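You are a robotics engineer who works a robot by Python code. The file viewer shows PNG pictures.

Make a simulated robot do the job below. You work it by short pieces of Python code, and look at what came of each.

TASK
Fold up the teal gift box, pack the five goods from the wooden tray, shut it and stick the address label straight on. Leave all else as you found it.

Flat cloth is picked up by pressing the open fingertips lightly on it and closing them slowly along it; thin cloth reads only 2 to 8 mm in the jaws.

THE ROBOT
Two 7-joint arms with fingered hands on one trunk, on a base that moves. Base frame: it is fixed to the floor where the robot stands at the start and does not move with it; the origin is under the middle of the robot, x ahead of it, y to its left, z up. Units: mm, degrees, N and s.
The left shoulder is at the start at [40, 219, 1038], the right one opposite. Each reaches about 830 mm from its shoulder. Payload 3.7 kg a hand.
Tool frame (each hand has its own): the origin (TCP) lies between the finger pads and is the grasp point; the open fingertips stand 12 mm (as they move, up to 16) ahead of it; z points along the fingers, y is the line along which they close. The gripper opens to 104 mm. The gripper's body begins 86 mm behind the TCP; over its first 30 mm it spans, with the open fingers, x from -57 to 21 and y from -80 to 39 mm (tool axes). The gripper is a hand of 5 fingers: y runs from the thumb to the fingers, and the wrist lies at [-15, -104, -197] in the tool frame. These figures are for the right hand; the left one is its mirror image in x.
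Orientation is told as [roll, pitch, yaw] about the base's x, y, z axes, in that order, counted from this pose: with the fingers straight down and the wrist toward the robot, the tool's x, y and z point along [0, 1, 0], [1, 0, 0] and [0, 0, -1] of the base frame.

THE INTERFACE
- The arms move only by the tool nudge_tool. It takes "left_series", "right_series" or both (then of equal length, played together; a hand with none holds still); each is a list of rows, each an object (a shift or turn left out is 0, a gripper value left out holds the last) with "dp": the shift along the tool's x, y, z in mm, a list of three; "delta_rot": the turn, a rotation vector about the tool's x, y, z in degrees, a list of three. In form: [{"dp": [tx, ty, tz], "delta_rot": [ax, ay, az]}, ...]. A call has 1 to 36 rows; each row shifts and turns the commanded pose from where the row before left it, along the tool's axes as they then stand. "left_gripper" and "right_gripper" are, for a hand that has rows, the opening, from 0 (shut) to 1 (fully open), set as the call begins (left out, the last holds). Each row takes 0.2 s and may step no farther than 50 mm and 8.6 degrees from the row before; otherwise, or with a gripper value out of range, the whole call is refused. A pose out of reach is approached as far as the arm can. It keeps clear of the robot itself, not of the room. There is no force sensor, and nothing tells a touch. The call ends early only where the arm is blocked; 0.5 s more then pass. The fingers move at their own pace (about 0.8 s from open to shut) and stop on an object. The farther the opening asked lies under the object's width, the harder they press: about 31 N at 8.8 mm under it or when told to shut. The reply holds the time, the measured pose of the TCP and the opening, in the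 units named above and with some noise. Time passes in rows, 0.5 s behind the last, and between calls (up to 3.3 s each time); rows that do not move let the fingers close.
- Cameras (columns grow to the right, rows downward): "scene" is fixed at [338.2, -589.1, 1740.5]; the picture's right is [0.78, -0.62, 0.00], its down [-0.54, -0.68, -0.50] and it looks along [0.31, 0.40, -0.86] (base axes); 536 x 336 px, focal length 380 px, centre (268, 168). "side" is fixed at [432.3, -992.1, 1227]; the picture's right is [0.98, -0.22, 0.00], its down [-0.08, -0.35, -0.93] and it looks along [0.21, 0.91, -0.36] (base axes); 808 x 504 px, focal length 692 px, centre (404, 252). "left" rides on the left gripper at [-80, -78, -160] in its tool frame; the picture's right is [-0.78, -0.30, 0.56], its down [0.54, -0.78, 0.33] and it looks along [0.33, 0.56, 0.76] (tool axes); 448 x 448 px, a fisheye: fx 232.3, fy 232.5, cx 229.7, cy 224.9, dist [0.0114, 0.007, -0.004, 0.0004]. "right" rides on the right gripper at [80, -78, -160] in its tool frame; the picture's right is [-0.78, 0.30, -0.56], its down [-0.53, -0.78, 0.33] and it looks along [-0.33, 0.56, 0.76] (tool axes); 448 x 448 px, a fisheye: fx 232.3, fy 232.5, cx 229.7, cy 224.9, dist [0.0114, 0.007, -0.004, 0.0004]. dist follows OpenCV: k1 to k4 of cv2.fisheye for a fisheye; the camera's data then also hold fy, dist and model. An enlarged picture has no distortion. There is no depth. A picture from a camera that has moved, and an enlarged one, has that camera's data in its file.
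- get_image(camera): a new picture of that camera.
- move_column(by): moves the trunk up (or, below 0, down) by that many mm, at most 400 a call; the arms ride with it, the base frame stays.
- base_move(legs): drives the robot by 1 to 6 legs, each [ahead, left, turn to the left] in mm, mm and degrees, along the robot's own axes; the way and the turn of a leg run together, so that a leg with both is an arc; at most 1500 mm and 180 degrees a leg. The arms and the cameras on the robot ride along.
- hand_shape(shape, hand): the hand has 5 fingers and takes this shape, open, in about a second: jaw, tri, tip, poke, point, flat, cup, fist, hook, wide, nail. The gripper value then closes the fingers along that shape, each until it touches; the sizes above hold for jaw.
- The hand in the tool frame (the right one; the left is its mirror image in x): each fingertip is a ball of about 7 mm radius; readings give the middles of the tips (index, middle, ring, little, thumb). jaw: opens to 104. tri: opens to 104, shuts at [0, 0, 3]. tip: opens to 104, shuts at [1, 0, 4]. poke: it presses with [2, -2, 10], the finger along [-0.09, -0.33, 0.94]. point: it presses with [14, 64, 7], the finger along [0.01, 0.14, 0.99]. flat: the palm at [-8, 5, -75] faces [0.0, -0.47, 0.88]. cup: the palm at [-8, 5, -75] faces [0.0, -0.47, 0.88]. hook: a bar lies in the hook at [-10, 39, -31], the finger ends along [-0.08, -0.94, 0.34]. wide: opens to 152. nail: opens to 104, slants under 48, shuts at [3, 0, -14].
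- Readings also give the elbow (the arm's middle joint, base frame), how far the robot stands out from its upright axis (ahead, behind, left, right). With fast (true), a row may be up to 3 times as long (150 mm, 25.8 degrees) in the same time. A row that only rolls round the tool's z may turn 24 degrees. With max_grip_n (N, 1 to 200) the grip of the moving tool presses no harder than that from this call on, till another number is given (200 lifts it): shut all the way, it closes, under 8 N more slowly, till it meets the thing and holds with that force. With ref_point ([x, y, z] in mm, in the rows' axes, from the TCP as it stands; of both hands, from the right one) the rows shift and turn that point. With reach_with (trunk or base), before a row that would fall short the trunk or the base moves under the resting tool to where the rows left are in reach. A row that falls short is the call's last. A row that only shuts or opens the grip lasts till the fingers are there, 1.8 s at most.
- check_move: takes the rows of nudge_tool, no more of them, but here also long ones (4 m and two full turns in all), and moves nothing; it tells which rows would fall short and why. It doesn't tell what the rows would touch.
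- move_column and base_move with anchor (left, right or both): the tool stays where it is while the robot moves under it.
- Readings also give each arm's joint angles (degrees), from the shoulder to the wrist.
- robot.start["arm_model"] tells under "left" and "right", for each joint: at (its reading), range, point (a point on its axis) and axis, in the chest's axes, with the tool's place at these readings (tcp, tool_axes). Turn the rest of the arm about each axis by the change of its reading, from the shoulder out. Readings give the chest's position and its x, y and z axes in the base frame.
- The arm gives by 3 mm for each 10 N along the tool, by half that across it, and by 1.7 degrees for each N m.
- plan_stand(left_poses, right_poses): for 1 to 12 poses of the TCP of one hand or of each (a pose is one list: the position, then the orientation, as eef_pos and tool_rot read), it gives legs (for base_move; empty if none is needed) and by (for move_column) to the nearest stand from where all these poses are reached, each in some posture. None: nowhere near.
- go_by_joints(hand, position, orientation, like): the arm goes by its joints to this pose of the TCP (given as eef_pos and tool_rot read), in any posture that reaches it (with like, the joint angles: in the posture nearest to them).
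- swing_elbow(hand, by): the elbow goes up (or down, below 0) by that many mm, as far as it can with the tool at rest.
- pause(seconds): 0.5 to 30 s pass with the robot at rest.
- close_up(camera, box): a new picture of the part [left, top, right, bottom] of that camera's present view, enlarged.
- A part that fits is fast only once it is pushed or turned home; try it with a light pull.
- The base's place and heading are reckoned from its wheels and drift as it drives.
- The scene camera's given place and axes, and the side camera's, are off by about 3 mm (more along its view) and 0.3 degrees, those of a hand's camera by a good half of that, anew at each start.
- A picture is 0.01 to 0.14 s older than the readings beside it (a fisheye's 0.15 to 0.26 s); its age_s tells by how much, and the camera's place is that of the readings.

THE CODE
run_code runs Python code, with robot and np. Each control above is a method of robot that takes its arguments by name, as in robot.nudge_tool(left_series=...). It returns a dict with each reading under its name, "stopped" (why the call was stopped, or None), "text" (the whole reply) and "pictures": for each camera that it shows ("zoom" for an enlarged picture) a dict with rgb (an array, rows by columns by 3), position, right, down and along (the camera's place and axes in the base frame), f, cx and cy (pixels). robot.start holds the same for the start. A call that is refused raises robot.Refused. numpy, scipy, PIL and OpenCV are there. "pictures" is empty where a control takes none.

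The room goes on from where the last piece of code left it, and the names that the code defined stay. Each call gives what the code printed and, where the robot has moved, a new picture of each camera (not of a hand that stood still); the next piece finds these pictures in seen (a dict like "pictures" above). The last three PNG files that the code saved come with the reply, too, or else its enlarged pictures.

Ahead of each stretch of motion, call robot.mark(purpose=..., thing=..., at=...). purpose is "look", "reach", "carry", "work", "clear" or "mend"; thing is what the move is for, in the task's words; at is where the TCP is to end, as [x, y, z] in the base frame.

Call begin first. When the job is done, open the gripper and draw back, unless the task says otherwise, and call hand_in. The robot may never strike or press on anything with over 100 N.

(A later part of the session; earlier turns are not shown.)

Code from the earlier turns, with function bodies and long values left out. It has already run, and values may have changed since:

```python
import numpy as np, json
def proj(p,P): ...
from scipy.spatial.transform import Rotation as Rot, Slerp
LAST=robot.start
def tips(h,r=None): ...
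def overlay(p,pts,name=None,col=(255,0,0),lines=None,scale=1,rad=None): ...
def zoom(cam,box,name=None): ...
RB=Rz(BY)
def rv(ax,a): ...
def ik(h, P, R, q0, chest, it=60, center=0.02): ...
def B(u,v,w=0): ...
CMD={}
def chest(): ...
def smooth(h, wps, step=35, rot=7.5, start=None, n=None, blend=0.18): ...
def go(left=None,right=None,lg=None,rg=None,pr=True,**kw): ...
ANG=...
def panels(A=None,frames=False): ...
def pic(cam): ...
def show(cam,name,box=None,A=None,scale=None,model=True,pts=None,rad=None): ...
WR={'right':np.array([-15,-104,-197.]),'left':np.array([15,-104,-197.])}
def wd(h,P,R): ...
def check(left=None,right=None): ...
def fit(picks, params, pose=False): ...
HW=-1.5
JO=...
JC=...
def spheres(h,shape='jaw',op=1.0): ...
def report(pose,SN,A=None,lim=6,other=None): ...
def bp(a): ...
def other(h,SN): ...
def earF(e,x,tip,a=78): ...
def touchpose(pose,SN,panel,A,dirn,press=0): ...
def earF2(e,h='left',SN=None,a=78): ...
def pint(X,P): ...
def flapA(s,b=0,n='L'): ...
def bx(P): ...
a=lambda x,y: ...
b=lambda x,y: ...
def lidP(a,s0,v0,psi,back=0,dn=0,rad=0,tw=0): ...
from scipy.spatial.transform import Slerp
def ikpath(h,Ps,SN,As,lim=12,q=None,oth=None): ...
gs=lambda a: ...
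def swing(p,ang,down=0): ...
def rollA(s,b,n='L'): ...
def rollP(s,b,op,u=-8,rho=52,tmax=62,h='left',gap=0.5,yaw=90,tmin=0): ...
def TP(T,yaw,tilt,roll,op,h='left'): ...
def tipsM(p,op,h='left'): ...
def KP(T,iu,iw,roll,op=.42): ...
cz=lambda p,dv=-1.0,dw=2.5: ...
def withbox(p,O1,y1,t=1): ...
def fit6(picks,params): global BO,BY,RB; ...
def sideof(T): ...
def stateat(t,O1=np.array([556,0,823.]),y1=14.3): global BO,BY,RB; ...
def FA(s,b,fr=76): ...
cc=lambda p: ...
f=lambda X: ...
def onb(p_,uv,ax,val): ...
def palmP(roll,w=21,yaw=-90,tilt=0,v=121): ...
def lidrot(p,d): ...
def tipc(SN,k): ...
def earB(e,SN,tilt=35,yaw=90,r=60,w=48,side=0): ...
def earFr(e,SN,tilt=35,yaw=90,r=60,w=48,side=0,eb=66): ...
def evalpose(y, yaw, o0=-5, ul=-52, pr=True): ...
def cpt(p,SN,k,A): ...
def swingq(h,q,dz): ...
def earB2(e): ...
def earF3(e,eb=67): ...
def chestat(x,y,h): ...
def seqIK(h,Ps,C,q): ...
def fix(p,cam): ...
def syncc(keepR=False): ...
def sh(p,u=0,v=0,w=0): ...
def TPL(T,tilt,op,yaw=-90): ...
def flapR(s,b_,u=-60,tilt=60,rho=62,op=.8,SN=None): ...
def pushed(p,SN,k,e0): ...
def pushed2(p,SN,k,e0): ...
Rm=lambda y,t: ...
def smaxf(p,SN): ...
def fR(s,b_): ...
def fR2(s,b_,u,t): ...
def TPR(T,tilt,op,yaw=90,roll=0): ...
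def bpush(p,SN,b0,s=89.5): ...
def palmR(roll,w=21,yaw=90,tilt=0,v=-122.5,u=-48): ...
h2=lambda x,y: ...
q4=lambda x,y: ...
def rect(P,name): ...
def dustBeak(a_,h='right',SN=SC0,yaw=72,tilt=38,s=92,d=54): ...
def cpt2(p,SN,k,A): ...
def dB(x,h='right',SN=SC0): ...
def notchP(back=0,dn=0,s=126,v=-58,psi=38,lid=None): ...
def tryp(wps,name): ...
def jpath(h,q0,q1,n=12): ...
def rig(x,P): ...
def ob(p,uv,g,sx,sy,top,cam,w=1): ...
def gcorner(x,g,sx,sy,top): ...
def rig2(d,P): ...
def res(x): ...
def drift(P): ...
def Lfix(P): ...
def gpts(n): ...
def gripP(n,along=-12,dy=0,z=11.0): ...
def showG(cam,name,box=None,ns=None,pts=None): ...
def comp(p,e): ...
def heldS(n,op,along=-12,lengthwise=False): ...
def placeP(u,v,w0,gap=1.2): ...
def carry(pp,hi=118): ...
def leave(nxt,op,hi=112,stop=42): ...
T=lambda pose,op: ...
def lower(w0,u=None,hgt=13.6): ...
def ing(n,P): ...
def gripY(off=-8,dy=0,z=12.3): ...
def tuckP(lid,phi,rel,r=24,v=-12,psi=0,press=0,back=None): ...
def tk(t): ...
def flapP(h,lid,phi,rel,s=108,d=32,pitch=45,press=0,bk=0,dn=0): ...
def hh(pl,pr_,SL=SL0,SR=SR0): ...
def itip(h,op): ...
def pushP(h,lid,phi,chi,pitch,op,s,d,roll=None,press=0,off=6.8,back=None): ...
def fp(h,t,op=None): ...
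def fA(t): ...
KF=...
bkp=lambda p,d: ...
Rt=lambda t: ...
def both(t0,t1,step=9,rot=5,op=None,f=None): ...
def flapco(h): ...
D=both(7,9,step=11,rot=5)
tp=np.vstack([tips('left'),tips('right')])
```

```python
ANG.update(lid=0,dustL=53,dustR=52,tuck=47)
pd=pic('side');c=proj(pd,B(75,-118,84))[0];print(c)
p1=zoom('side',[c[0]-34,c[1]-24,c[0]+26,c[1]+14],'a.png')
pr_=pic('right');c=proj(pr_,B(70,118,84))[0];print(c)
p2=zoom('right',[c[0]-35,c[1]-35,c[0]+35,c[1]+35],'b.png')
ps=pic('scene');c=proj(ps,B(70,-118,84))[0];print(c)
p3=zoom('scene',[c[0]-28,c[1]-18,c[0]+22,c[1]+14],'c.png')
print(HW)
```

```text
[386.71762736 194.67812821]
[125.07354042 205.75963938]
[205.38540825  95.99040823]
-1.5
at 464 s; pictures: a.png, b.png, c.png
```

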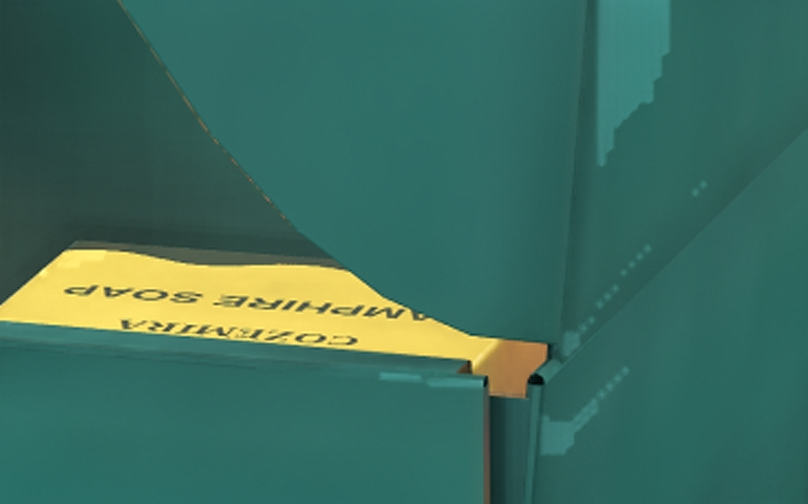

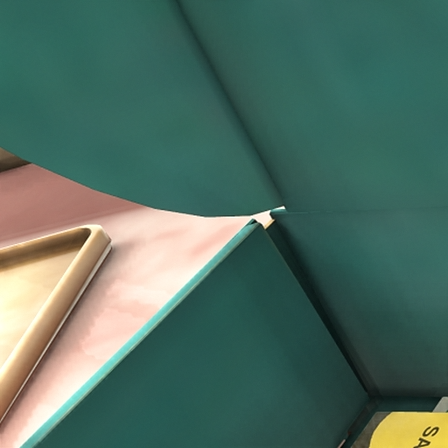

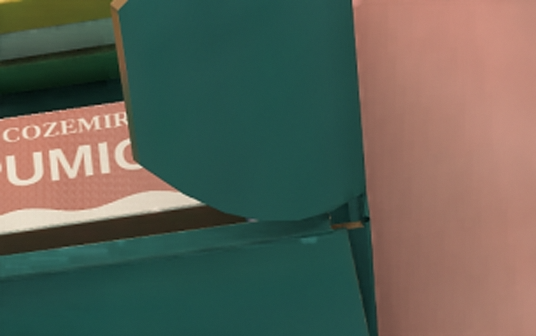

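```python
def ttip(h,op):
    t=np.array(JC['t'][3])*(1-op)+np.array(JO['t'][3])*op
    return t*([-1,1,1] if h=='left' else [1,1,1])
def c3P(h,lid,phi,rho,chi,pitch,op,r,gap,tuck=47,offT=8.3):
    sg=1 if h=='left' else -1;k='dustL' if sg>0 else 'dustR'
    F=panels({'lid':lid,k:phi,'tuck':tuck},True);p=np.radians(pitch)
    z=-np.array([np.sin(p),sg*np.cos(p),0]);y=np.array([0,0,-1.]);R=np.c_[np.cross(y,z),y,z]
    x=R[:,0];R=rv(x*(1 if (np.cross(x,y)@z)>0 else -1),chi)@R      # y leans toward z (index farther in than the thumb)
    R=F['lid'][0][:3,:3]@rv([0,-1,0],rho)@R
    I=(F['tuck'][0]@[314.3+r,0,-3-7.3-gap,1])[:3];P=I-R@itip(h,op)
    M=F[k][0];Tt=P+R@ttip(h,op);n=M[:3,2];vv=RB@[0,sg,0]
    P=P+vv*((-1.5-offT-(Tt-M[:3,3])@n)/(vv@n))
    return (P,R)
def co(P,k,A):
    M=panels(A,True)[k][0];Q=(P-M[:3,3])@M[:3,:3]
    return (np.r_[Q[0]-314.3,Q[1],Q[2]+3] if k=='tuck' else np.r_[Q[0]-160,abs(Q[1])-114.5,Q[2]+1.5]).round(1)
#            lid phi rho chi pitch op  r  gap
KC=np.array([[0, 44, 56,20,28,.62,16,9],
             [0, 70, 56,20,28,.62,17,7],
             [0,101, 56,20,28,.62,20,3],
             [4,101, 56,20,28,.62,21,0],
             [28,101,52,20,28,.62,17,0],
             [56, 98,45,20,28,.62,11,0]],float)
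def cp(h,t,op=None): return c3P(h,*[np.interp(t,np.arange(len(KC)),KC[:,j]) for j in range(8)])
def cA(t):
    k=[np.interp(t,np.arange(len(KC)),KC[:,j]) for j in range(2)];return {'lid':k[0],'dustL':k[1],'dustR':k[1],'tuck':47}
S62=spheres('left','jaw',.62)
ql=np.array(LAST['left_joint angles'],float);qr=np.array(LAST['right_joint angles'],float)
for t in np.arange(0,5.01,.5):
    A=cA(t);pl=cp('left',t);pR=cp('right',t)
    ql,e1,pt1=ik('left',*pl,ql,chest());qr,e2,pt2=ik('right',*pR,qr,chest())
    print(t,bx(pl[0]),bx(pR[0]),'wr',bx(pl[0]+pl[1]@WR['left']),wd('left',*pl),wd('right',*pR),ql.round(),qr.round(),round(e1),round(e2),pt1[3].round(),pt2[3].round())
    print('     T',co(pl[0]+pl[1]@ttip('left',.62),'dustL',A),'I',co(pl[0]+pl[1]@itip('left',.62),'tuck',A),'y',(RB.T@pl[1][:,1]).round(2),report(pl,S62,A,10))
```

```text
0.0 [ 74. 166. 230.] [  74. -166.  230.] wr [-16. 368. 262.] 440.0 485.0 [ 87.  64. -96.  95.  10.  23. 109.] [ 86.  58. -95.  83.   5.  37. 114.] 0 0 [ 643.  823. 1128.] [ 171.  -28. 1125.]
     T [121.   77.2  -8.3] I [ 16.  148.2 -16.3] y [ 0.71 -0.3   0.64] t2/dustL:7 ttip/dustL:0
0.5 [ 73. 146. 230.] [  73. -146.  230.] wr [-17. 348. 262.] 435.0 477.0 [ 86.  62. -95.  97.  11.  20. 108.] [ 85.  57. -93.  85.   4.  33. 114.] 0 0 [ 647.  815. 1125.] [ 176.  -27. 1122.]
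     T [120.6  63.5  -8.3] I [ 16.5 128.4 -15.3] y [ 0.71 -0.3   0.64] t2/dustL:3 ttip/dustL:-2
1.0 [ 72. 131. 230.] [  72. -131.  230.] wr [-18. 333. 262.] 431.0 472.0 [ 86.  61. -94.  98.  12.  17. 107.] [ 85.  56. -93.  87.   4.  30. 114.] 0 0 [ 650.  808. 1124.] [ 181.  -27. 1121.]
     T [120.2  56.   -8.3] I [ 17.  113.8 -14.3] y [ 0.71 -0.3   0.64] itip/tuck:7 t2/dustL:4 ttip/dustL:-2
1.5 [ 70. 117. 230.] [  70. -117.  230.] wr [-20. 319. 262.] 426.0 465.0 [ 86.  60. -94.  99.  13.  15. 105.] [ 85.  55. -93.  89.   5.  28. 113.] 0 0 [ 653.  802. 1122.] [ 185.  -26. 1121.]
     T [119.8  53.1  -8.3] I [ 18.5  99.3 -12.3] y [ 0.71 -0.3   0.64] mtip/lid:7 i1/tuck:10 i2/tuck:6 itip/tuck:5 mtip/tuck:7 t2/dustL:5 ttip/dustL:-2
2.0 [ 67. 102. 229.] [  67. -102.  229.] wr [-23. 304. 261.] 421.0 459.0 [ 85.  58. -94. 101.  16.  12. 102.] [ 86.  55. -94.  90.   6.  25. 112.] 0 0 [ 656.  795. 1121.] [ 189.  -26. 1122.]
     T [119.4  54.1  -8.3] I [ 20.   84.7 -10.3] y [ 0.71 -0.3   0.64] mtip/lid:6 i1/tuck:7 i2/tuck:4 itip/tuck:3 mtip/tuck:5 t2/dustL:5 ttip/dustL:-2
2.5 [ 60. 102. 228.] [  60. -102.  228.] wr [-30. 304. 257.] 414.0 452.0 [ 82.  59. -91. 102.  17.  12.  98.] [ 84.  56. -92.  92.   7.  25. 108.] 0 0 [ 654.  800. 1113.] [ 183.  -26. 1116.]
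     T [118.6  55.5  -8.3] I [20.5 84.4 -8.8] y [ 0.68 -0.3   0.66] mtip/lid:5 rtip/lid:9 i1/tuck:5 i2/tuck:2 itip/tuck:1 m2/tuck:10 mtip/tuck:3 rtip/tuck:9 t2/dustL:5 ttip/dustL:-2
3.0 [ 54. 102. 226.] [  54. -102.  226.] wr [-38. 304. 252.] 408.0 445.0 [ 79.  60. -88. 104.  18.  11.  94.] [ 81.  57. -90.  94.   8.  24. 105.] 0 0 [ 650.  805. 1105.] [ 176.  -27. 1110.]
     T [117.8  56.9  -8.3] I [21.  84.1 -7.3] y [ 0.66 -0.3   0.69] mtip/lid:3 rtip/lid:8 i1/tuck:4 i2/tuck:1 itip/tuck:-0 m2/tuck:8 mtip/tuck:2 rtip/tuck:8 t2/dustL:5 ttip/dustL:-2
3.5 [ 25. 102. 216.] [  25. -102.  216.] wr [-70. 303. 225.] 381.0 419.0 [ 59.  62. -69. 110.  19.  10.  77.] [ 67.  60. -77. 101.  11.  23.  88.] 0 0 [ 631.  824. 1059.] [ 148.  -23. 1076.]
     T [118.2  57.5  -8.3] I [19.  84.  -7.3] y [ 0.53 -0.3   0.79] m2/lid:9 mtip/lid:2 rtip/lid:8 i1/tuck:4 i2/tuck:1 itip/tuck:-0 m2/tuck:8 mtip/tuck:1 rtip/tuck:8 t2/dustL:5 ttip/dustL:-2
4.0 [ -2. 101. 200.] [  -2. -101.  200.] wr [-97. 303. 193.] 365.0 403.0 [ 41.  61. -53. 114.  18.  13.  62.] [ 52.  62. -65. 105.  14.  26.  71.] 0 0 [ 606.  836. 1017.] [ 124.  -15. 1044.]
     T [118.6  57.9  -8.3] I [17.  83.9 -7.3] y [ 0.39 -0.3   0.87] m2/lid:8 mtip/lid:1 rtip/lid:8 i1/tuck:4 i2/tuck:1 itip/tuck:-0 m2/tuck:7 mtip/tuck:1 rtip/tuck:8 t2/dustL:5 ttip/dustL:-2
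4.5 [-28. 103. 176.] [ -28. -103.  176.] wr [-120.  305.  151.] 361.0 398.0 [ 25.  58. -43. 115.  15.  20.  48.] [ 39.  61. -56. 106.  16.  33.  54.] 0 0 [577. 845. 981.] [ 104.   -2. 1014.]
     T [119.8  58.9  -8.3] I [14.  85.3 -7.3] y [ 0.22 -0.3   0.93] itip/lid:8 m2/lid:6 mtip/lid:0 rtip/lid:9 i1/tuck:5 i2/tuck:1 itip/tuck:-0 m2/tuck:6 mtip/tuck:0 rtip/tuck:9 t2/dustL:5 ttip/dustL:-2
5.0 [-47. 104. 146.] [ -47. -104.  146.] wr [-133.  306.  105.] 374.0 409.0 [ 16.  54. -39. 112.  11.  30.  37.] [ 29.  58. -52. 104.  14.  42.  41.] 0 0 [553. 846. 954.] [ 95.  13. 988.]
     T [121.3  59.6  -8.3] I [11.  86.8 -7.3] y [ 0.05 -0.3   0.95] i2/lid:9 itip/lid:5 m2/lid:6 mtip/lid:0 i1/tuck:6 i2/tuck:2 itip/tuck:-0 m2/tuck:6 mtip/tuck:0 t2/dustL:5 ttip/dustL:-2
at 464 s; pictures: none, as the robot has not moved
```

```python
OPC=.68
KC=np.array([[0, 42, 65,18,26,OPC,13,10],
             [0, 70, 65,18,26,OPC,15,7],
             [0,102, 65,18,26,OPC,19,3],
             [4,102, 65,18,26,OPC,20,0],
             [28,102,60,18,26,OPC,16,0],
             [56, 98,51,18,26,OPC,10,0]],float)
SC=spheres('left','jaw',OPC);SCr=spheres('right','jaw',OPC)
ql=np.array(LAST['left_joint angles'],float);qr=np.array(LAST['right_joint angles'],float)
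for t in np.arange(0,5.01,1):
    A=cA(t);pl=cp('left',t);pR=cp('right',t)
    ql,e1,pt1=ik('left',*pl,ql,chest());qr,e2,pt2=ik('right',*pR,qr,chest())
    print(t,bx(pl[0]),'wr',bx(pl[0]+pl[1]@WR['left']),ql.round(),qr.round(),round(e1),round(e2),pt1[3].round(),pt2[3].round())
    print('     T',co(pl[0]+pl[1]@ttip('left',OPC),'dustL',A),'I',co(pl[0]+pl[1]@itip('left',OPC),'tuck',A),report(pl,SC,A,6))
D={}
for h,sg in(('left',1),('right',-1)):
    p0=CMD[h];g=cp(h,0);sl=Slerp([0,1],Rot.from_matrix([p0[1],g[1]]));Rt=lambda t:sl(t).as_matrix()
    D[h]=smooth(h,[(B(-56,sg*155,142),Rt(.15)),(B(-5,sg*188,205),Rt(.6)),(B(55,sg*186,226),Rt(.95)),g],step=30,rot=7.5,n=10)
for pl,pR in zip(D['left'],D['right']):print(bx(pl[0]),wd('left',*pl),report(pl,SC,None,14),'|',report(pR,SCr,None,14))
D2=both(0,2,step=9,f=cp);D3=both(2,5,step=11,f=cp)
check(left=D['left']+D2['left']+D3['left'],right=D['right']+D2['right']+D3['right'])
```

```text
0.0 [ 80. 158. 222.] wr [-10. 362. 229.] [ 64.  61. -70.  93.   3.  26. 101.] [ 75.  56. -83.  80.   9.  39.  99.] 0 0 [ 638.  815. 1068.] [ 178.  -24. 1090.]
     T [106.1  64.5  -8.3] I [ 13.  140.7 -17.3] t2/dustL:0 ttip/dustL:-2
1.0 [ 77. 128. 221.] wr [-14. 332. 229.] [ 66.  58. -73.  96.   8.  21.  96.] [ 74.  54. -82.  84.   9.  34.  98.] 0 0 [ 645.  803. 1069.] [ 185.  -22. 1085.]
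     T [105.3  46.2  -8.3] I [ 15.  110.8 -14.3] t2/dustL:4 ttip/dustL:-2
2.0 [ 71. 103. 222.] wr [-20. 307. 229.] [ 66.  56. -74.  98.  10.  16.  93.] [ 73.  53. -81.  88.   9.  29.  97.] 0 0 [ 649.  794. 1066.] [ 190.  -21. 1081.]
     T [105.1  45.5  -8.3] I [ 19.   85.9 -10.3] i1/tuck:3 i2/tuck:2 itip/tuck:3 t2/dustL:6 ttip/dustL:-2
3.0 [ 59. 103. 219.] wr [-33. 306. 220.] [ 61.  57. -69. 101.  12.  16.  85.] [ 68.  55. -77.  91.  10.  29.  91.] 0 0 [ 641.  801. 1052.] [ 178.  -20. 1070.]
     T [103.6  48.3  -8.3] I [20.  85.3 -7.3] mtip/lid:5 i1/tuck:-0 i2/tuck:-1 itip/tuck:-0 mtip/tuck:4 t2/dustL:6 ttip/dustL:-2
4.0 [  4. 102. 195.] wr [-82. 306. 166.] [ 34.  56. -47. 109.  11.  23.  59.] [ 47.  57. -60.  99.  14.  35.  62.] 0 0 [598. 824. 988.] [ 135.   -6. 1019.]
     T [104.6  51.5  -8.3] I [16.  84.6 -7.3] mtip/lid:3 i1/tuck:1 i2/tuck:-0 itip/tuck:-0 mtip/tuck:3 t2/dustL:6 ttip/dustL:-2
5.0 [-41. 105. 143.] wr [-113.  309.   88.] [ 17.  51. -39. 106.   5.  39.  37.] [ 31.  55. -52.  97.  12.  51.  38.] 0 0 [553. 830. 940.] [112.  17. 975.]
     T [108.6  57.   -8.3] I [10.  87.5 -7.3] itip/lid:4 mtip/lid:2 i1/tuck:3 i2/tuck:0 itip/tuck:-0 mtip/tuck:2 t2/dustL:5 ttip/dustL:-2
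[-63. 140. 125.] 267.0  | 
[-56. 155. 142.] 274.0  | 
[-44. 164. 160.] 289.0  | 
[-30. 173. 179.] 308.0  | 
[-15. 182. 197.] 330.0  | 
[  1. 190. 209.] 355.0  | 
[ 24. 193. 219.] 386.0  | 
[ 48. 189. 225.] 417.0  | 
[ 64. 179. 226.] 436.0  | 
[ 80. 158. 222.] 449.0 t2/dustL:14 ttip/dustL:10 | t2/dustR:13 ttip/dustR:9
check 30 rows: ok
at 464 s; pictures: scene, side
```

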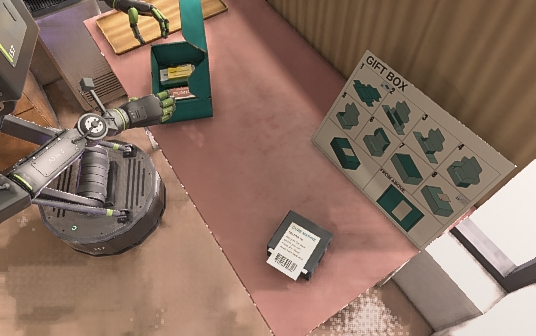

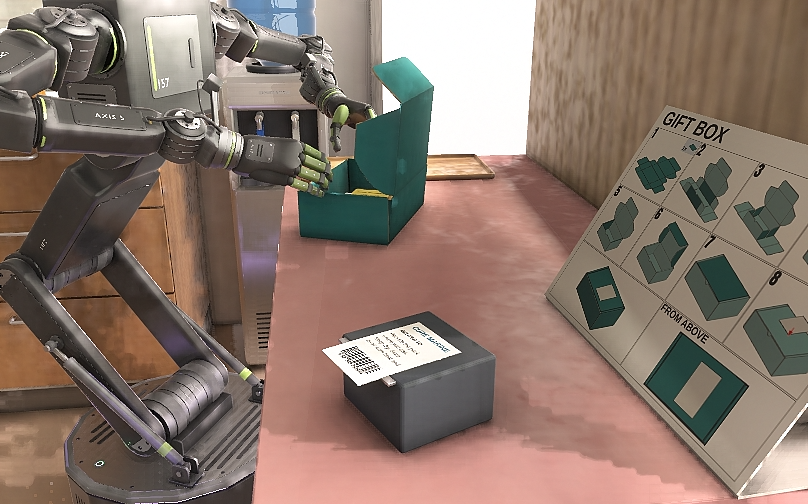

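```python
robot.mark(purpose='mend',thing='fold the dust flaps of the gift box lid in again, fingers over the lid',at=[float(x) for x in cp('left',2)[0]])
go(left=D['left']+D2['left'],right=D['right']+D2['right'],lg=OPC,rg=OPC)
ANG.update(cA(2))
for h,k in(('left','dustL'),('right','dustR')):print(h,'T',co(tips(h)[4],k,None),'I',co(tips(h)[0],'tuck',None),'M',co(tips(h)[1],'tuck',None))
tp=np.vstack([tips('left'),tips('right')])
p1=show('side','a.png',[280,30,520,255],pts=tp)
p2=show('right','b.png',None,pts=tp)
p3=show('left','c.png',None,pts=tp)
```

```text
t 468.3 stopped None base [220.9, 495.9, -30.6] chest z 1137.2
left box [ 72.1 105.9 220.9] w 74.7 q [ 58.  55. -62.  99. -12.  17. 112.] elbow [ 640.  792. 1043.] err [ 1.   2.8 -0.8] 0.3
   tips [[92.6, 87.5, 253.8], [106.6, 95.7, 246.1], [118.4, 105.8, 242.1], [126.8, 122.7, 239.7], [47.5, 115.1, 186.0]]
right box [  71.4 -102.9  222.2] w 71.2 q [ 84.  54. -96.  88.  26.  31.  84.] elbow [ 195.  -28. 1114.] err [0.3 0.2 0.5] 0.4
   tips [[91.7, -85.4, 255.6], [105.1, -92.2, 248.7], [118.1, -102.7, 243.5], [127.7, -120.1, 244.4], [46.9, -113.4, 186.9]]
left T [103.7  44.  -10. ] I [ 17.4  87.5 -10. ] M [  2.3  95.7 -14.9]
right T [104.6  45.   -8.4] I [ 19.4 -85.4 -10.5] M [  5.2 -92.2 -15.7]
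at 468 s; pictures: scene, right, left, side, a.png, b.png, c.png
```

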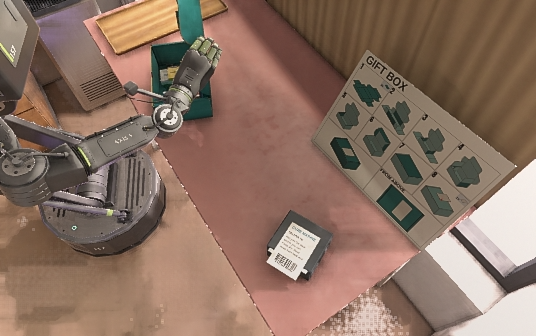

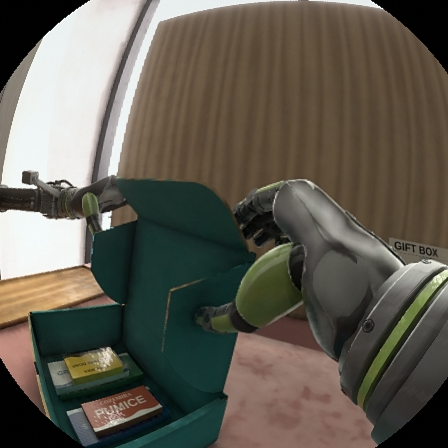

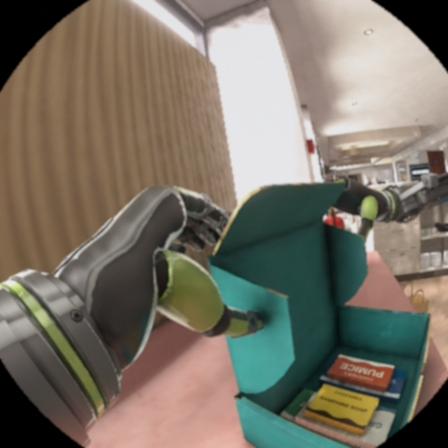

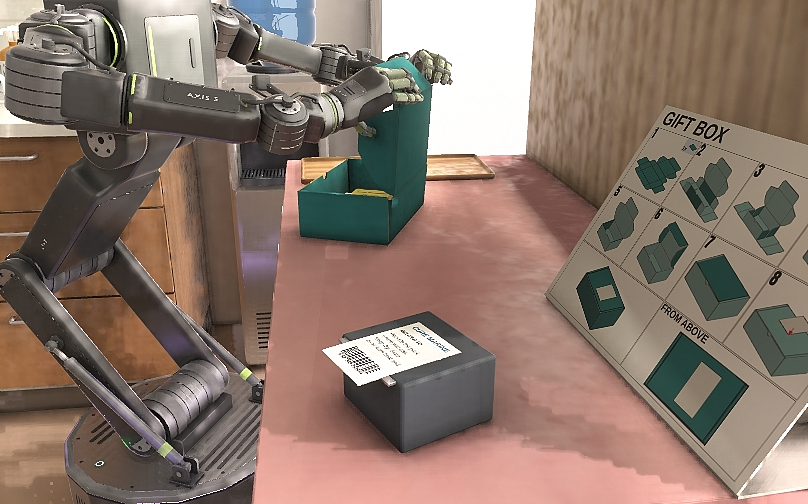

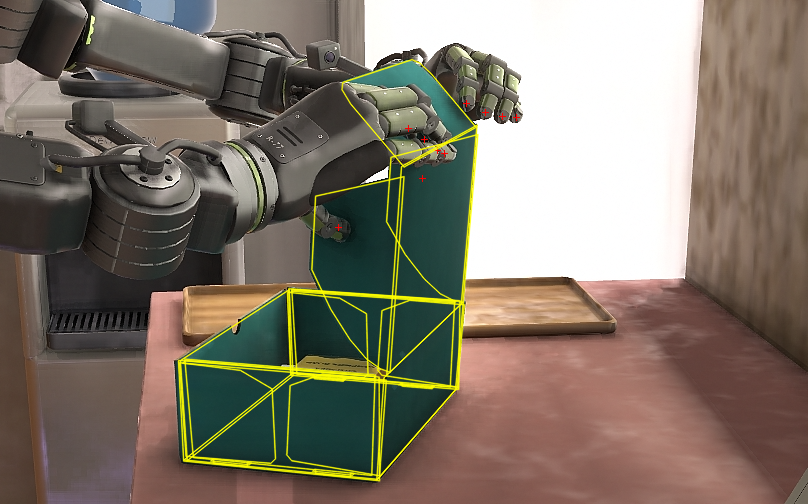

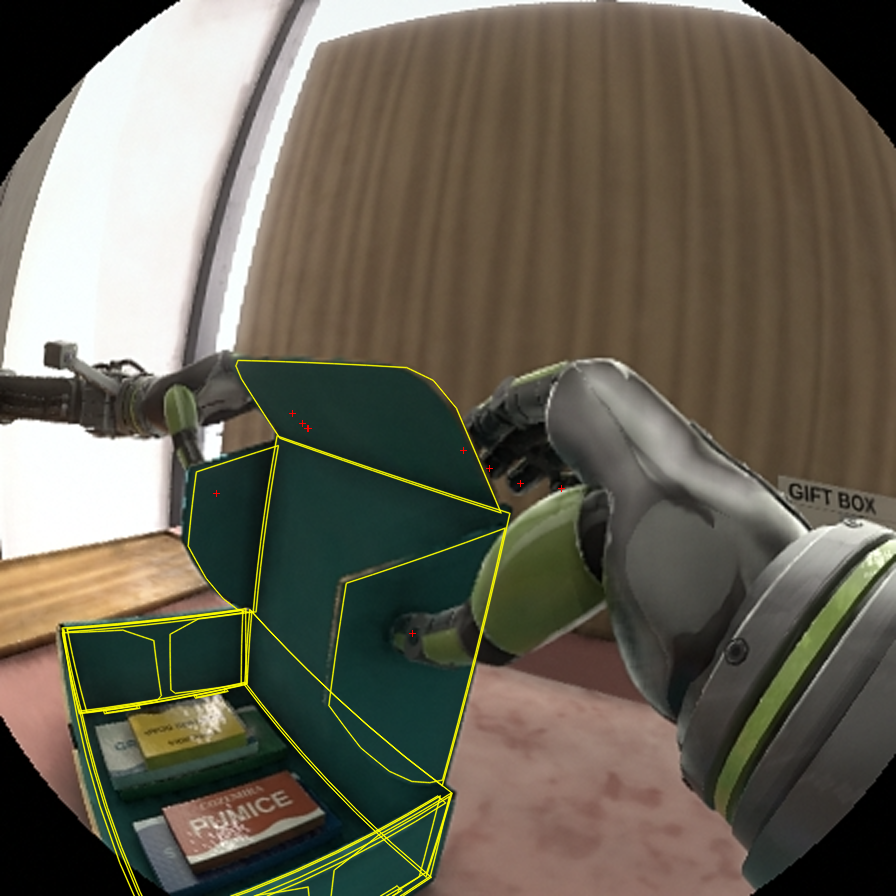

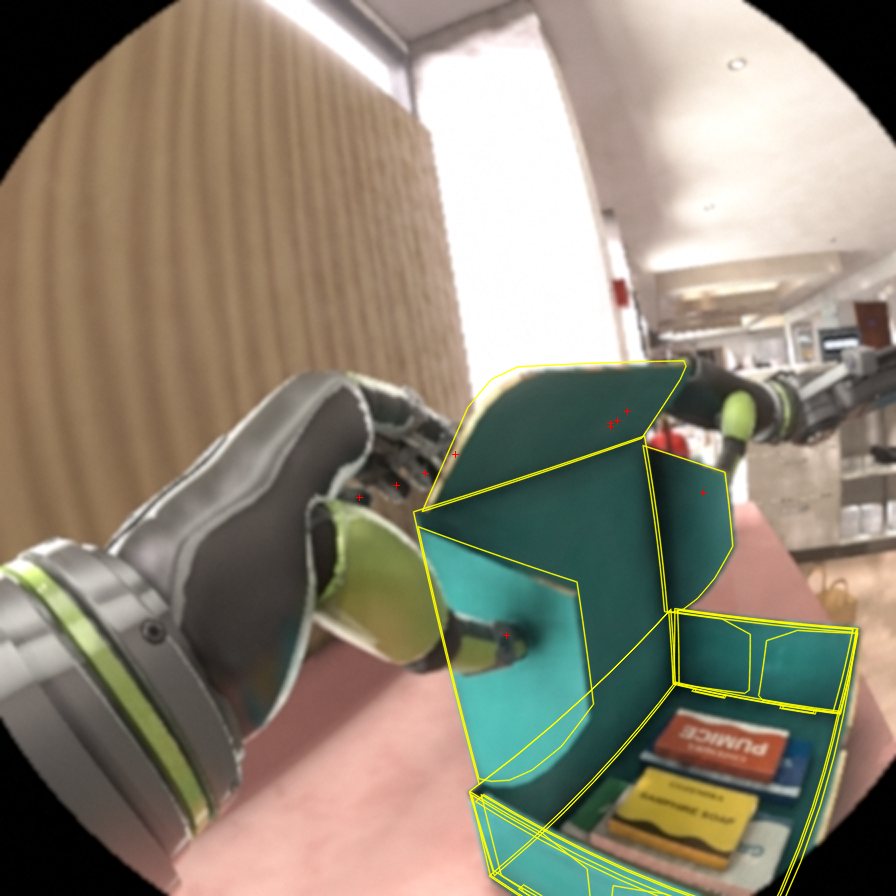

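```python
robot.mark(purpose='work',thing='swing the gift box lid down with its dust flaps inside',at=[float(x) for x in cp('left',5)[0]])
go(**both(2,4,step=10,f=cp))
ANG.update(cA(4))
for h,k in(('left','dustL'),('right','dustR')):print(h,'T',co(tips(h)[4],k,None),'I',co(tips(h)[0],'tuck',None),'M',co(tips(h)[1],'tuck',None))
tp=np.vstack([tips('left'),tips('right')])
p1=show('side','a.png',[270,50,490,255],pts=tp)
p2=show('right','b.png',None,pts=tp)
p3=show('left','c.png',None,pts=tp)
```

```text
t 470.5 stopped None base [220.9, 495.9, -30.6] chest z 1137.2
left box [  4.1 103.3 197. ] w 70.7 q [ 25.  50. -33. 109. -16.  23.  82.] elbow [577. 816. 956.] err [-0.3  1.5  1.9] 0.2
   tips [[10.0, 85.7, 236.1], [26.1, 93.3, 233.6], [38.4, 103.4, 234.5], [47.2, 120.1, 236.0], [-5.8, 112.5, 155.7]]
right box [   4.  -102.6  197. ] w 66.6 q [ 62.  60. -80. 100.  31.  39.  49.] elbow [ 146.  -19. 1061.] err [-0.4 -0.7  1.9] 0.4
   tips [[9.9, -84.6, 236.1], [25.2, -93.3, 233.6], [36.2, -104.4, 227.7], [45.6, -120.5, 232.7], [-4.3, -110.9, 159.3]]
left T [106.6  51.4  -8.9] I [17.  85.7 -9.2] M [  1.   93.3 -12.1]
right T [109.2  48.9  -6.8] I [ 17.1 -84.6  -9.2] M [  1.8 -93.3 -11.8]
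at 470 s; pictures: scene, right, left, side, a.png, b.png, c.png
```

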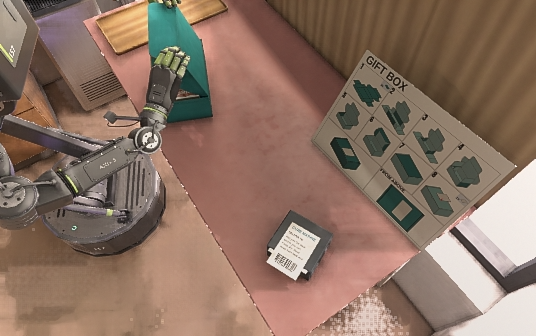

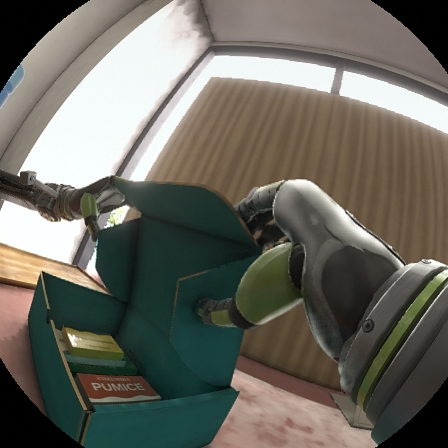

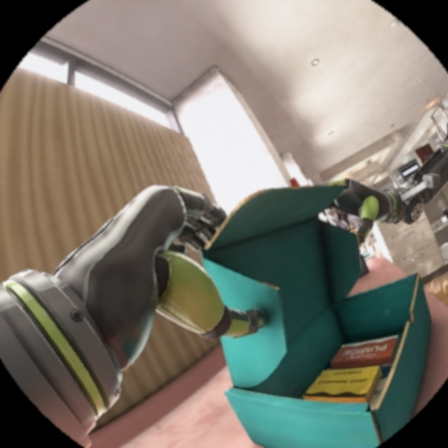

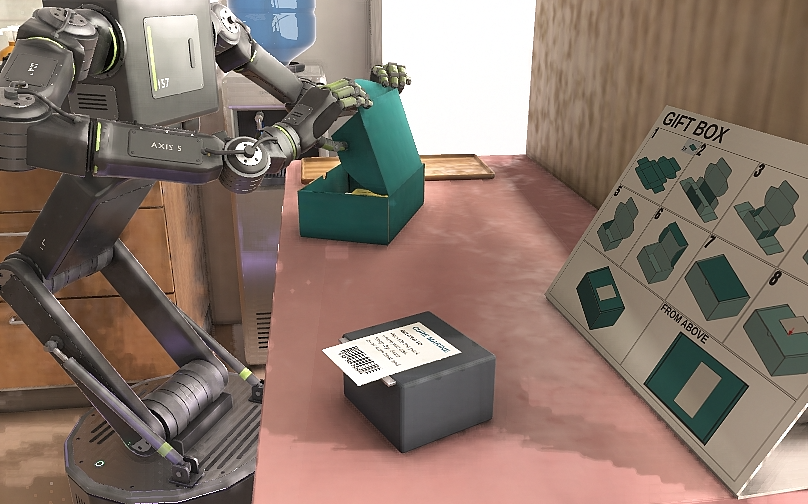

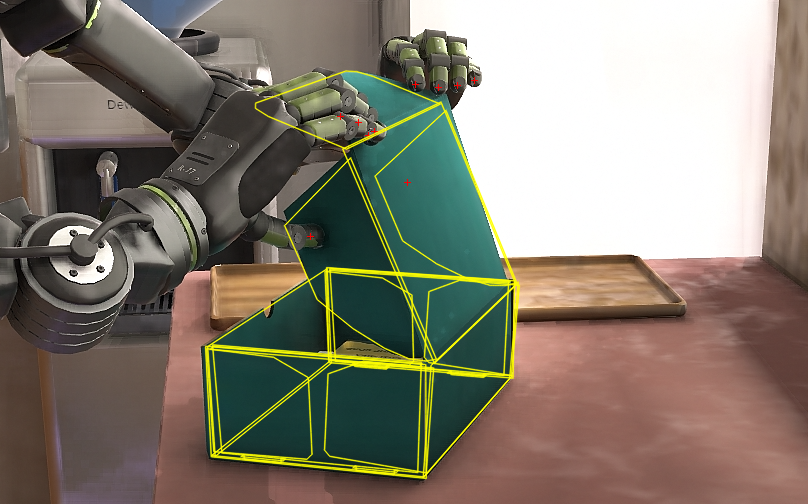

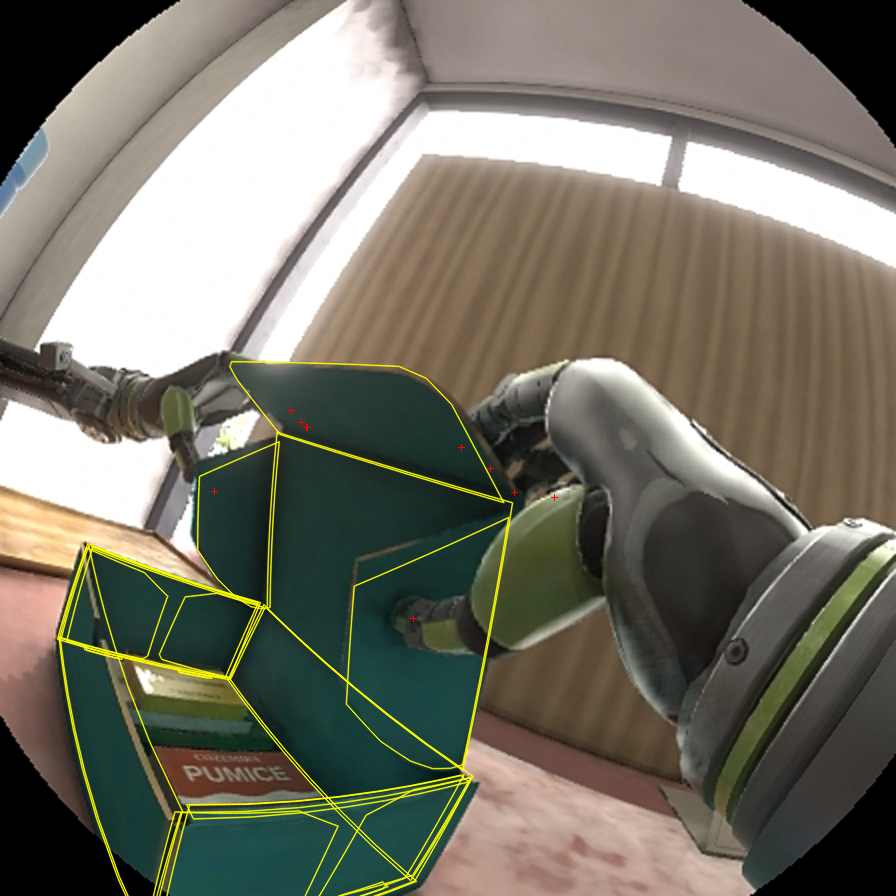

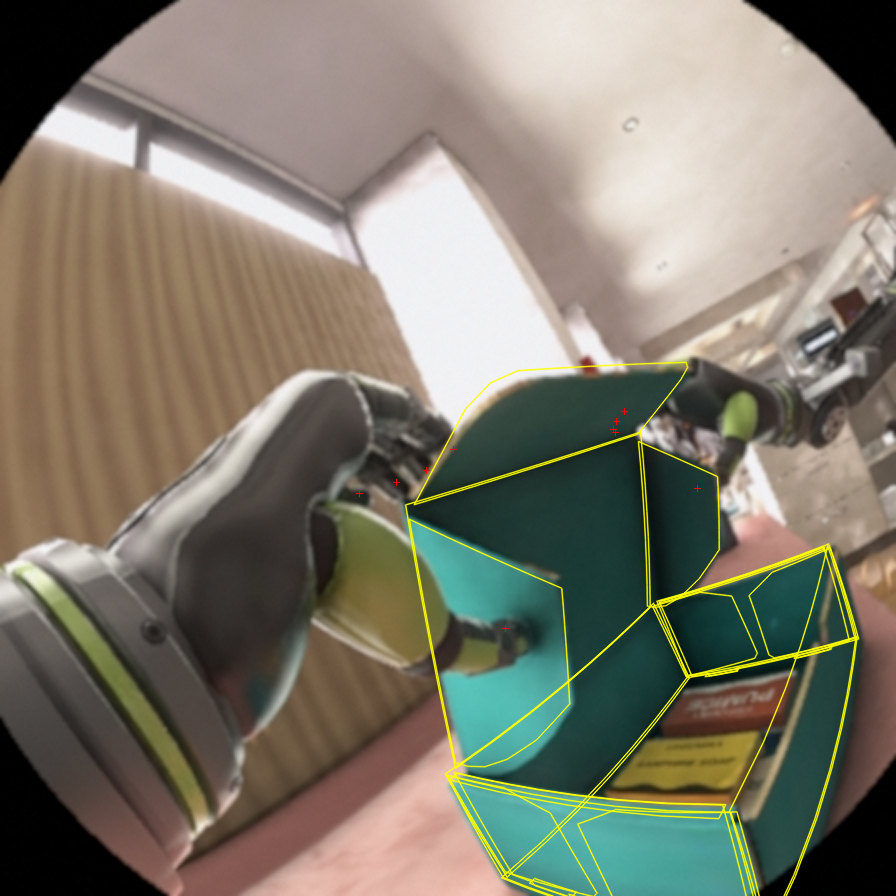

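```python
KC[5]=[56,98,48,18,26,OPC,9,0]
pl=cp('left',5);print(bx(pl[0]+pl[1]@WR['left']),co(pl[0]+pl[1]@ttip('left',OPC),'dustL',cA(5)),report(pl,SC,cA(5),12))
go(**both(4,5,step=11,f=cp))
ANG.update(cA(5))
for h,k in(('left','dustL'),('right','dustR')):print(h,'T',co(tips(h)[4],k,None),'I',co(tips(h)[0],'tuck',None),'M',co(tips(h)[1],'tuck',None))
tp=np.vstack([tips('left'),tips('right')])
p1=show('side','a.png',[250,70,470,255],pts=tp)
p2=show('right','b.png',None,pts=tp)
p3=show('scene','c.png',[115,5,245,135],pts=tp)
```

```text
[-117.  308.   91.] [111.   59.3  -8.3] i2/lid:7 itip/lid:4 m2/lid:7 mtip/lid:2 i1/tuck:3 i2/tuck:1 itip/tuck:-0 m2/tuck:7 mtip/tuck:2 t2/dustL:5 ttip/dustL:-2 t2/stripL:12 ttip/stripL:11 t2/inL:12 ttip/inL:11
t 472.4 stopped None base [220.9, 495.9, -30.6] chest z 1138.0
left box [-44.5 105.4 143.6] w 72.5 q [  7.  41. -21. 108. -20.  39.  61.] elbow [511. 814. 898.] err [-2.8  1.   0.6] 0.1
   tips [[-49.8, 87.8, 182.8], [-34.3, 95.4, 185.2], [-22.6, 106.8, 185.0], [-14.2, 121.4, 189.3], [-41.8, 114.2, 101.0]]
right box [ -42.6 -104.5  142.2] w 69.2 q [ 47.  60. -76.  98.  29.  52.  27.] elbow [ 125.   -7. 1022.] err [-1.  -0.  -0.8] 0.4
   tips [[-48.8, -86.9, 183.0], [-32.4, -95.2, 183.2], [-20.2, -106.3, 180.6], [-12.5, -122.4, 188.0], [-38.7, -114.0, 100.5]]
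left T [113.   60.6  -8.2] I [11.9 87.8 -8.6] M [-3.7 95.4 -8.6]
right T [110.3  59.2  -7.8] I [ 10.9 -86.9  -8.7] M [ -5.3 -95.2  -6.4]
at 473 s; pictures: scene, right, left, side, a.png, b.png, c.png
```

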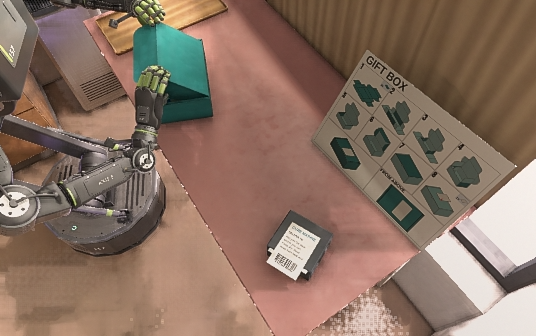

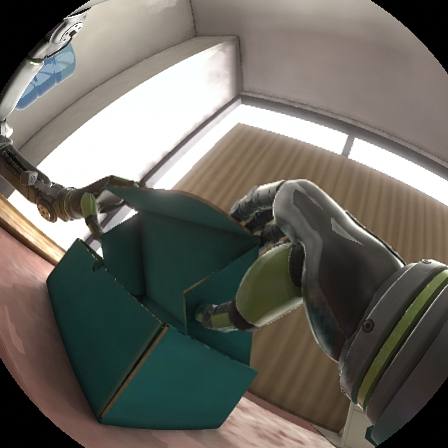

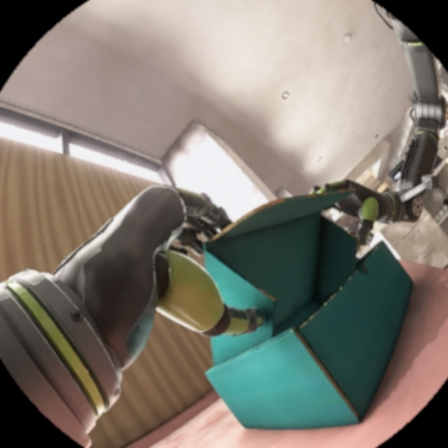

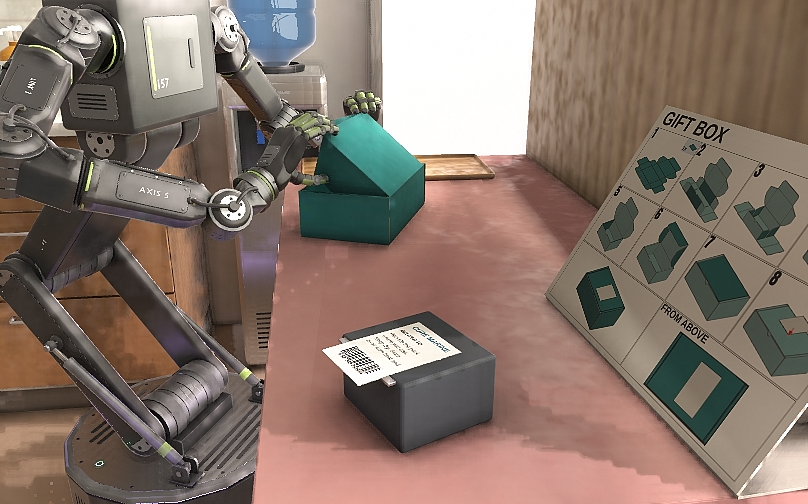

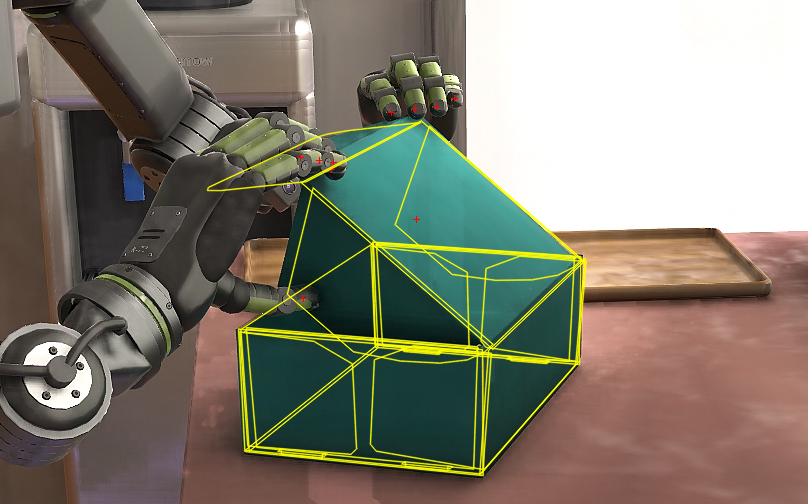

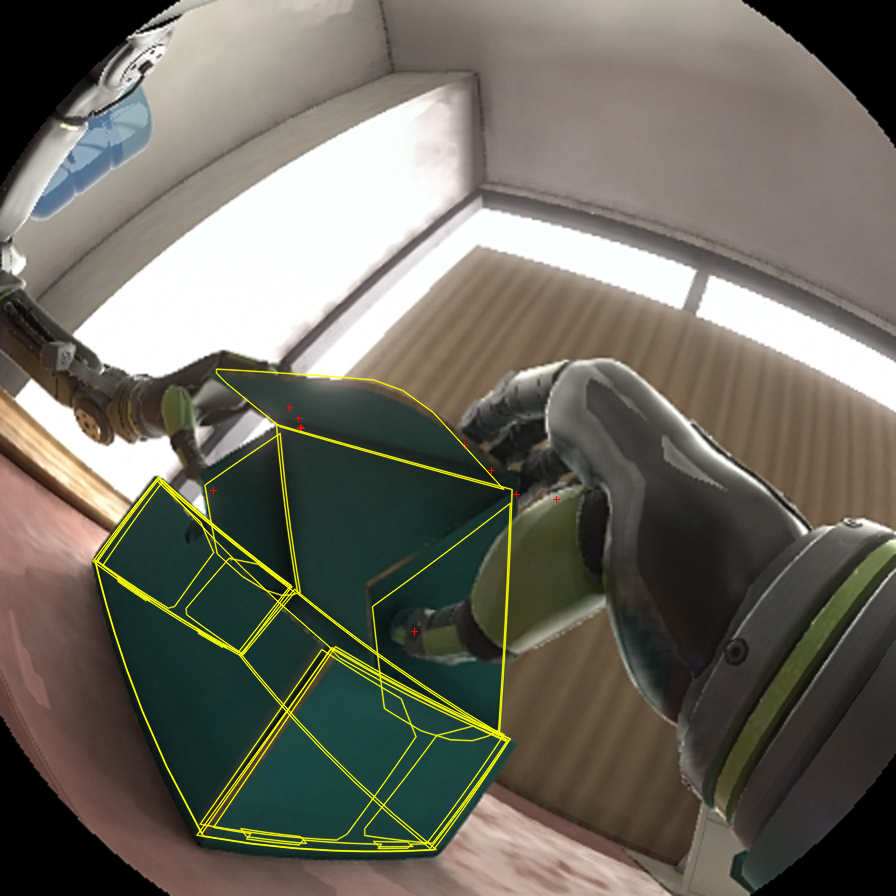

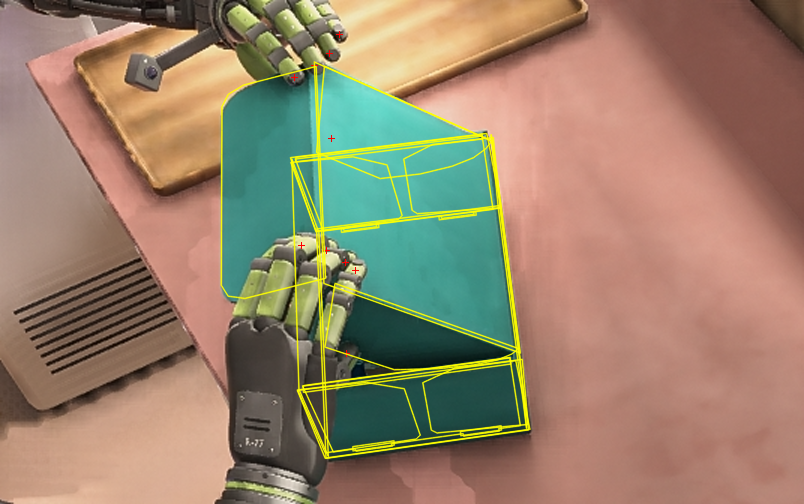

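```python
p1=show('scene','a.png',[125,15,220,125],model=False)
p2=show('side','b.png',[290,100,440,250],model=False)
p3=show('right','c.png',[30,160,290,430],model=False)
```

```text
at 473 s; pictures: a.png, b.png, c.png
```

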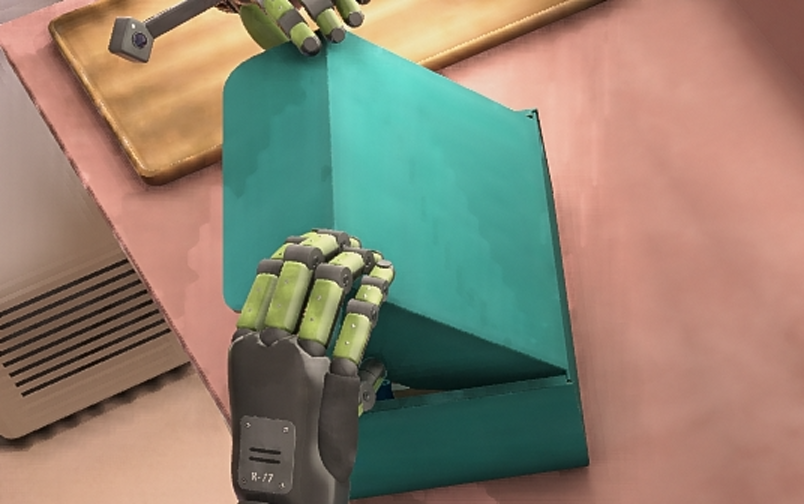

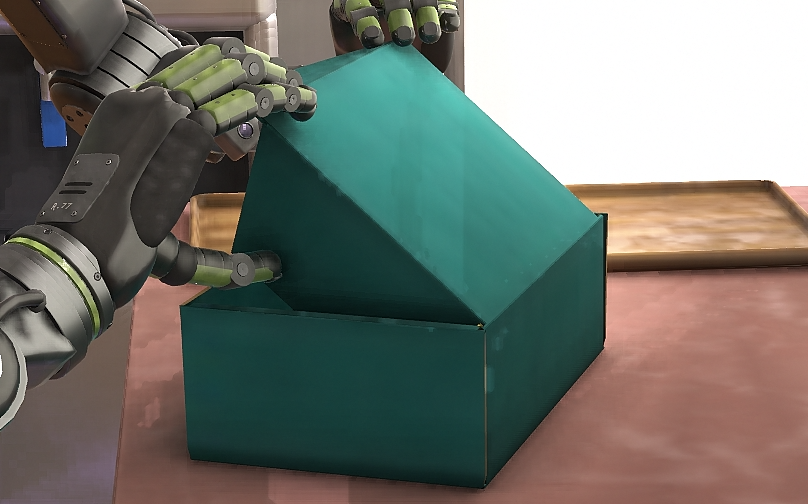

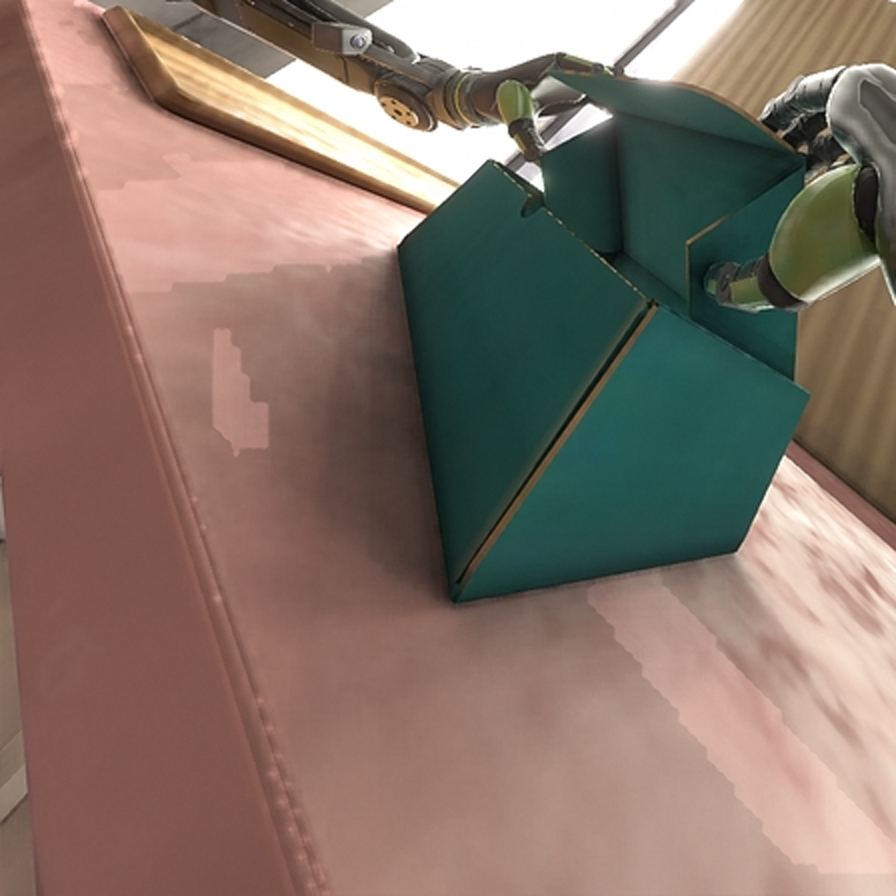

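```python
ANG.update(back=90,lid=52,front=88)
fit([(p2,(180,306),'sideR',(-80,-206.5,-3)),(p2,(190,459),'sideR',(-80,-124,-3)),(p2,(484,328),'sideR',(80,-206.5,-3)),(p2,(484,488),'sideR',(80,-124,-3)),
     (p1,a(589,464),'sideR',(80,-124,-3)),(p1,a(571,385),'sideR',(80,-206.5,-3)),(p1,a(538,110),'sideL',(80,206.5,-3)),(p2,(608,213),'sideL',(80,206.5,-3)),
     (p2,(483,323),'lid',(160,-115,-3)),(p2,(598,214),'lid',(160,115,-3)),(p1,a(567,376),'lid',(160,-115,-3)),
     (p2,(402,41),'lid',(314.3,115,-3)),(p3,b(804,157),'lid',(314.3,-112,-3)),(p3,b(455,602),'sideR',(-80,-124,-3)),(p3,b(655,305),'sideR',(-80,-206.5,-3)),(p3,b(810,394),'sideR',(80,-206.5,-3)),
     (p1,a(224,85),'tuck',(389,92,-3)),(p1,a(224,290),'tuck',(389,-92,-3))],['back','lid','tuck'],pose=True)
overlay(p1,None,'a.png',lines=list(panels().values()),scale=1.5);overlay(p2,None,'b.png',lines=list(panels().values()),scale=1);overlay(p3,None,'c.png',lines=list(panels().values()),scale=2)
```

```text
{'back': 91.3, 'lid': 48.4, 'tuck': 57.1} [640.8 240.5 823. ] -27.37 res [0.5 0.7 2.1 1.  1.8 0.7 0.5 0.9 1.4 2.3 3.3 3.6 2.1 0.6 1.8 0.9 1.2 3.6]
at 473 s; pictures: a.png, b.png, c.png
```

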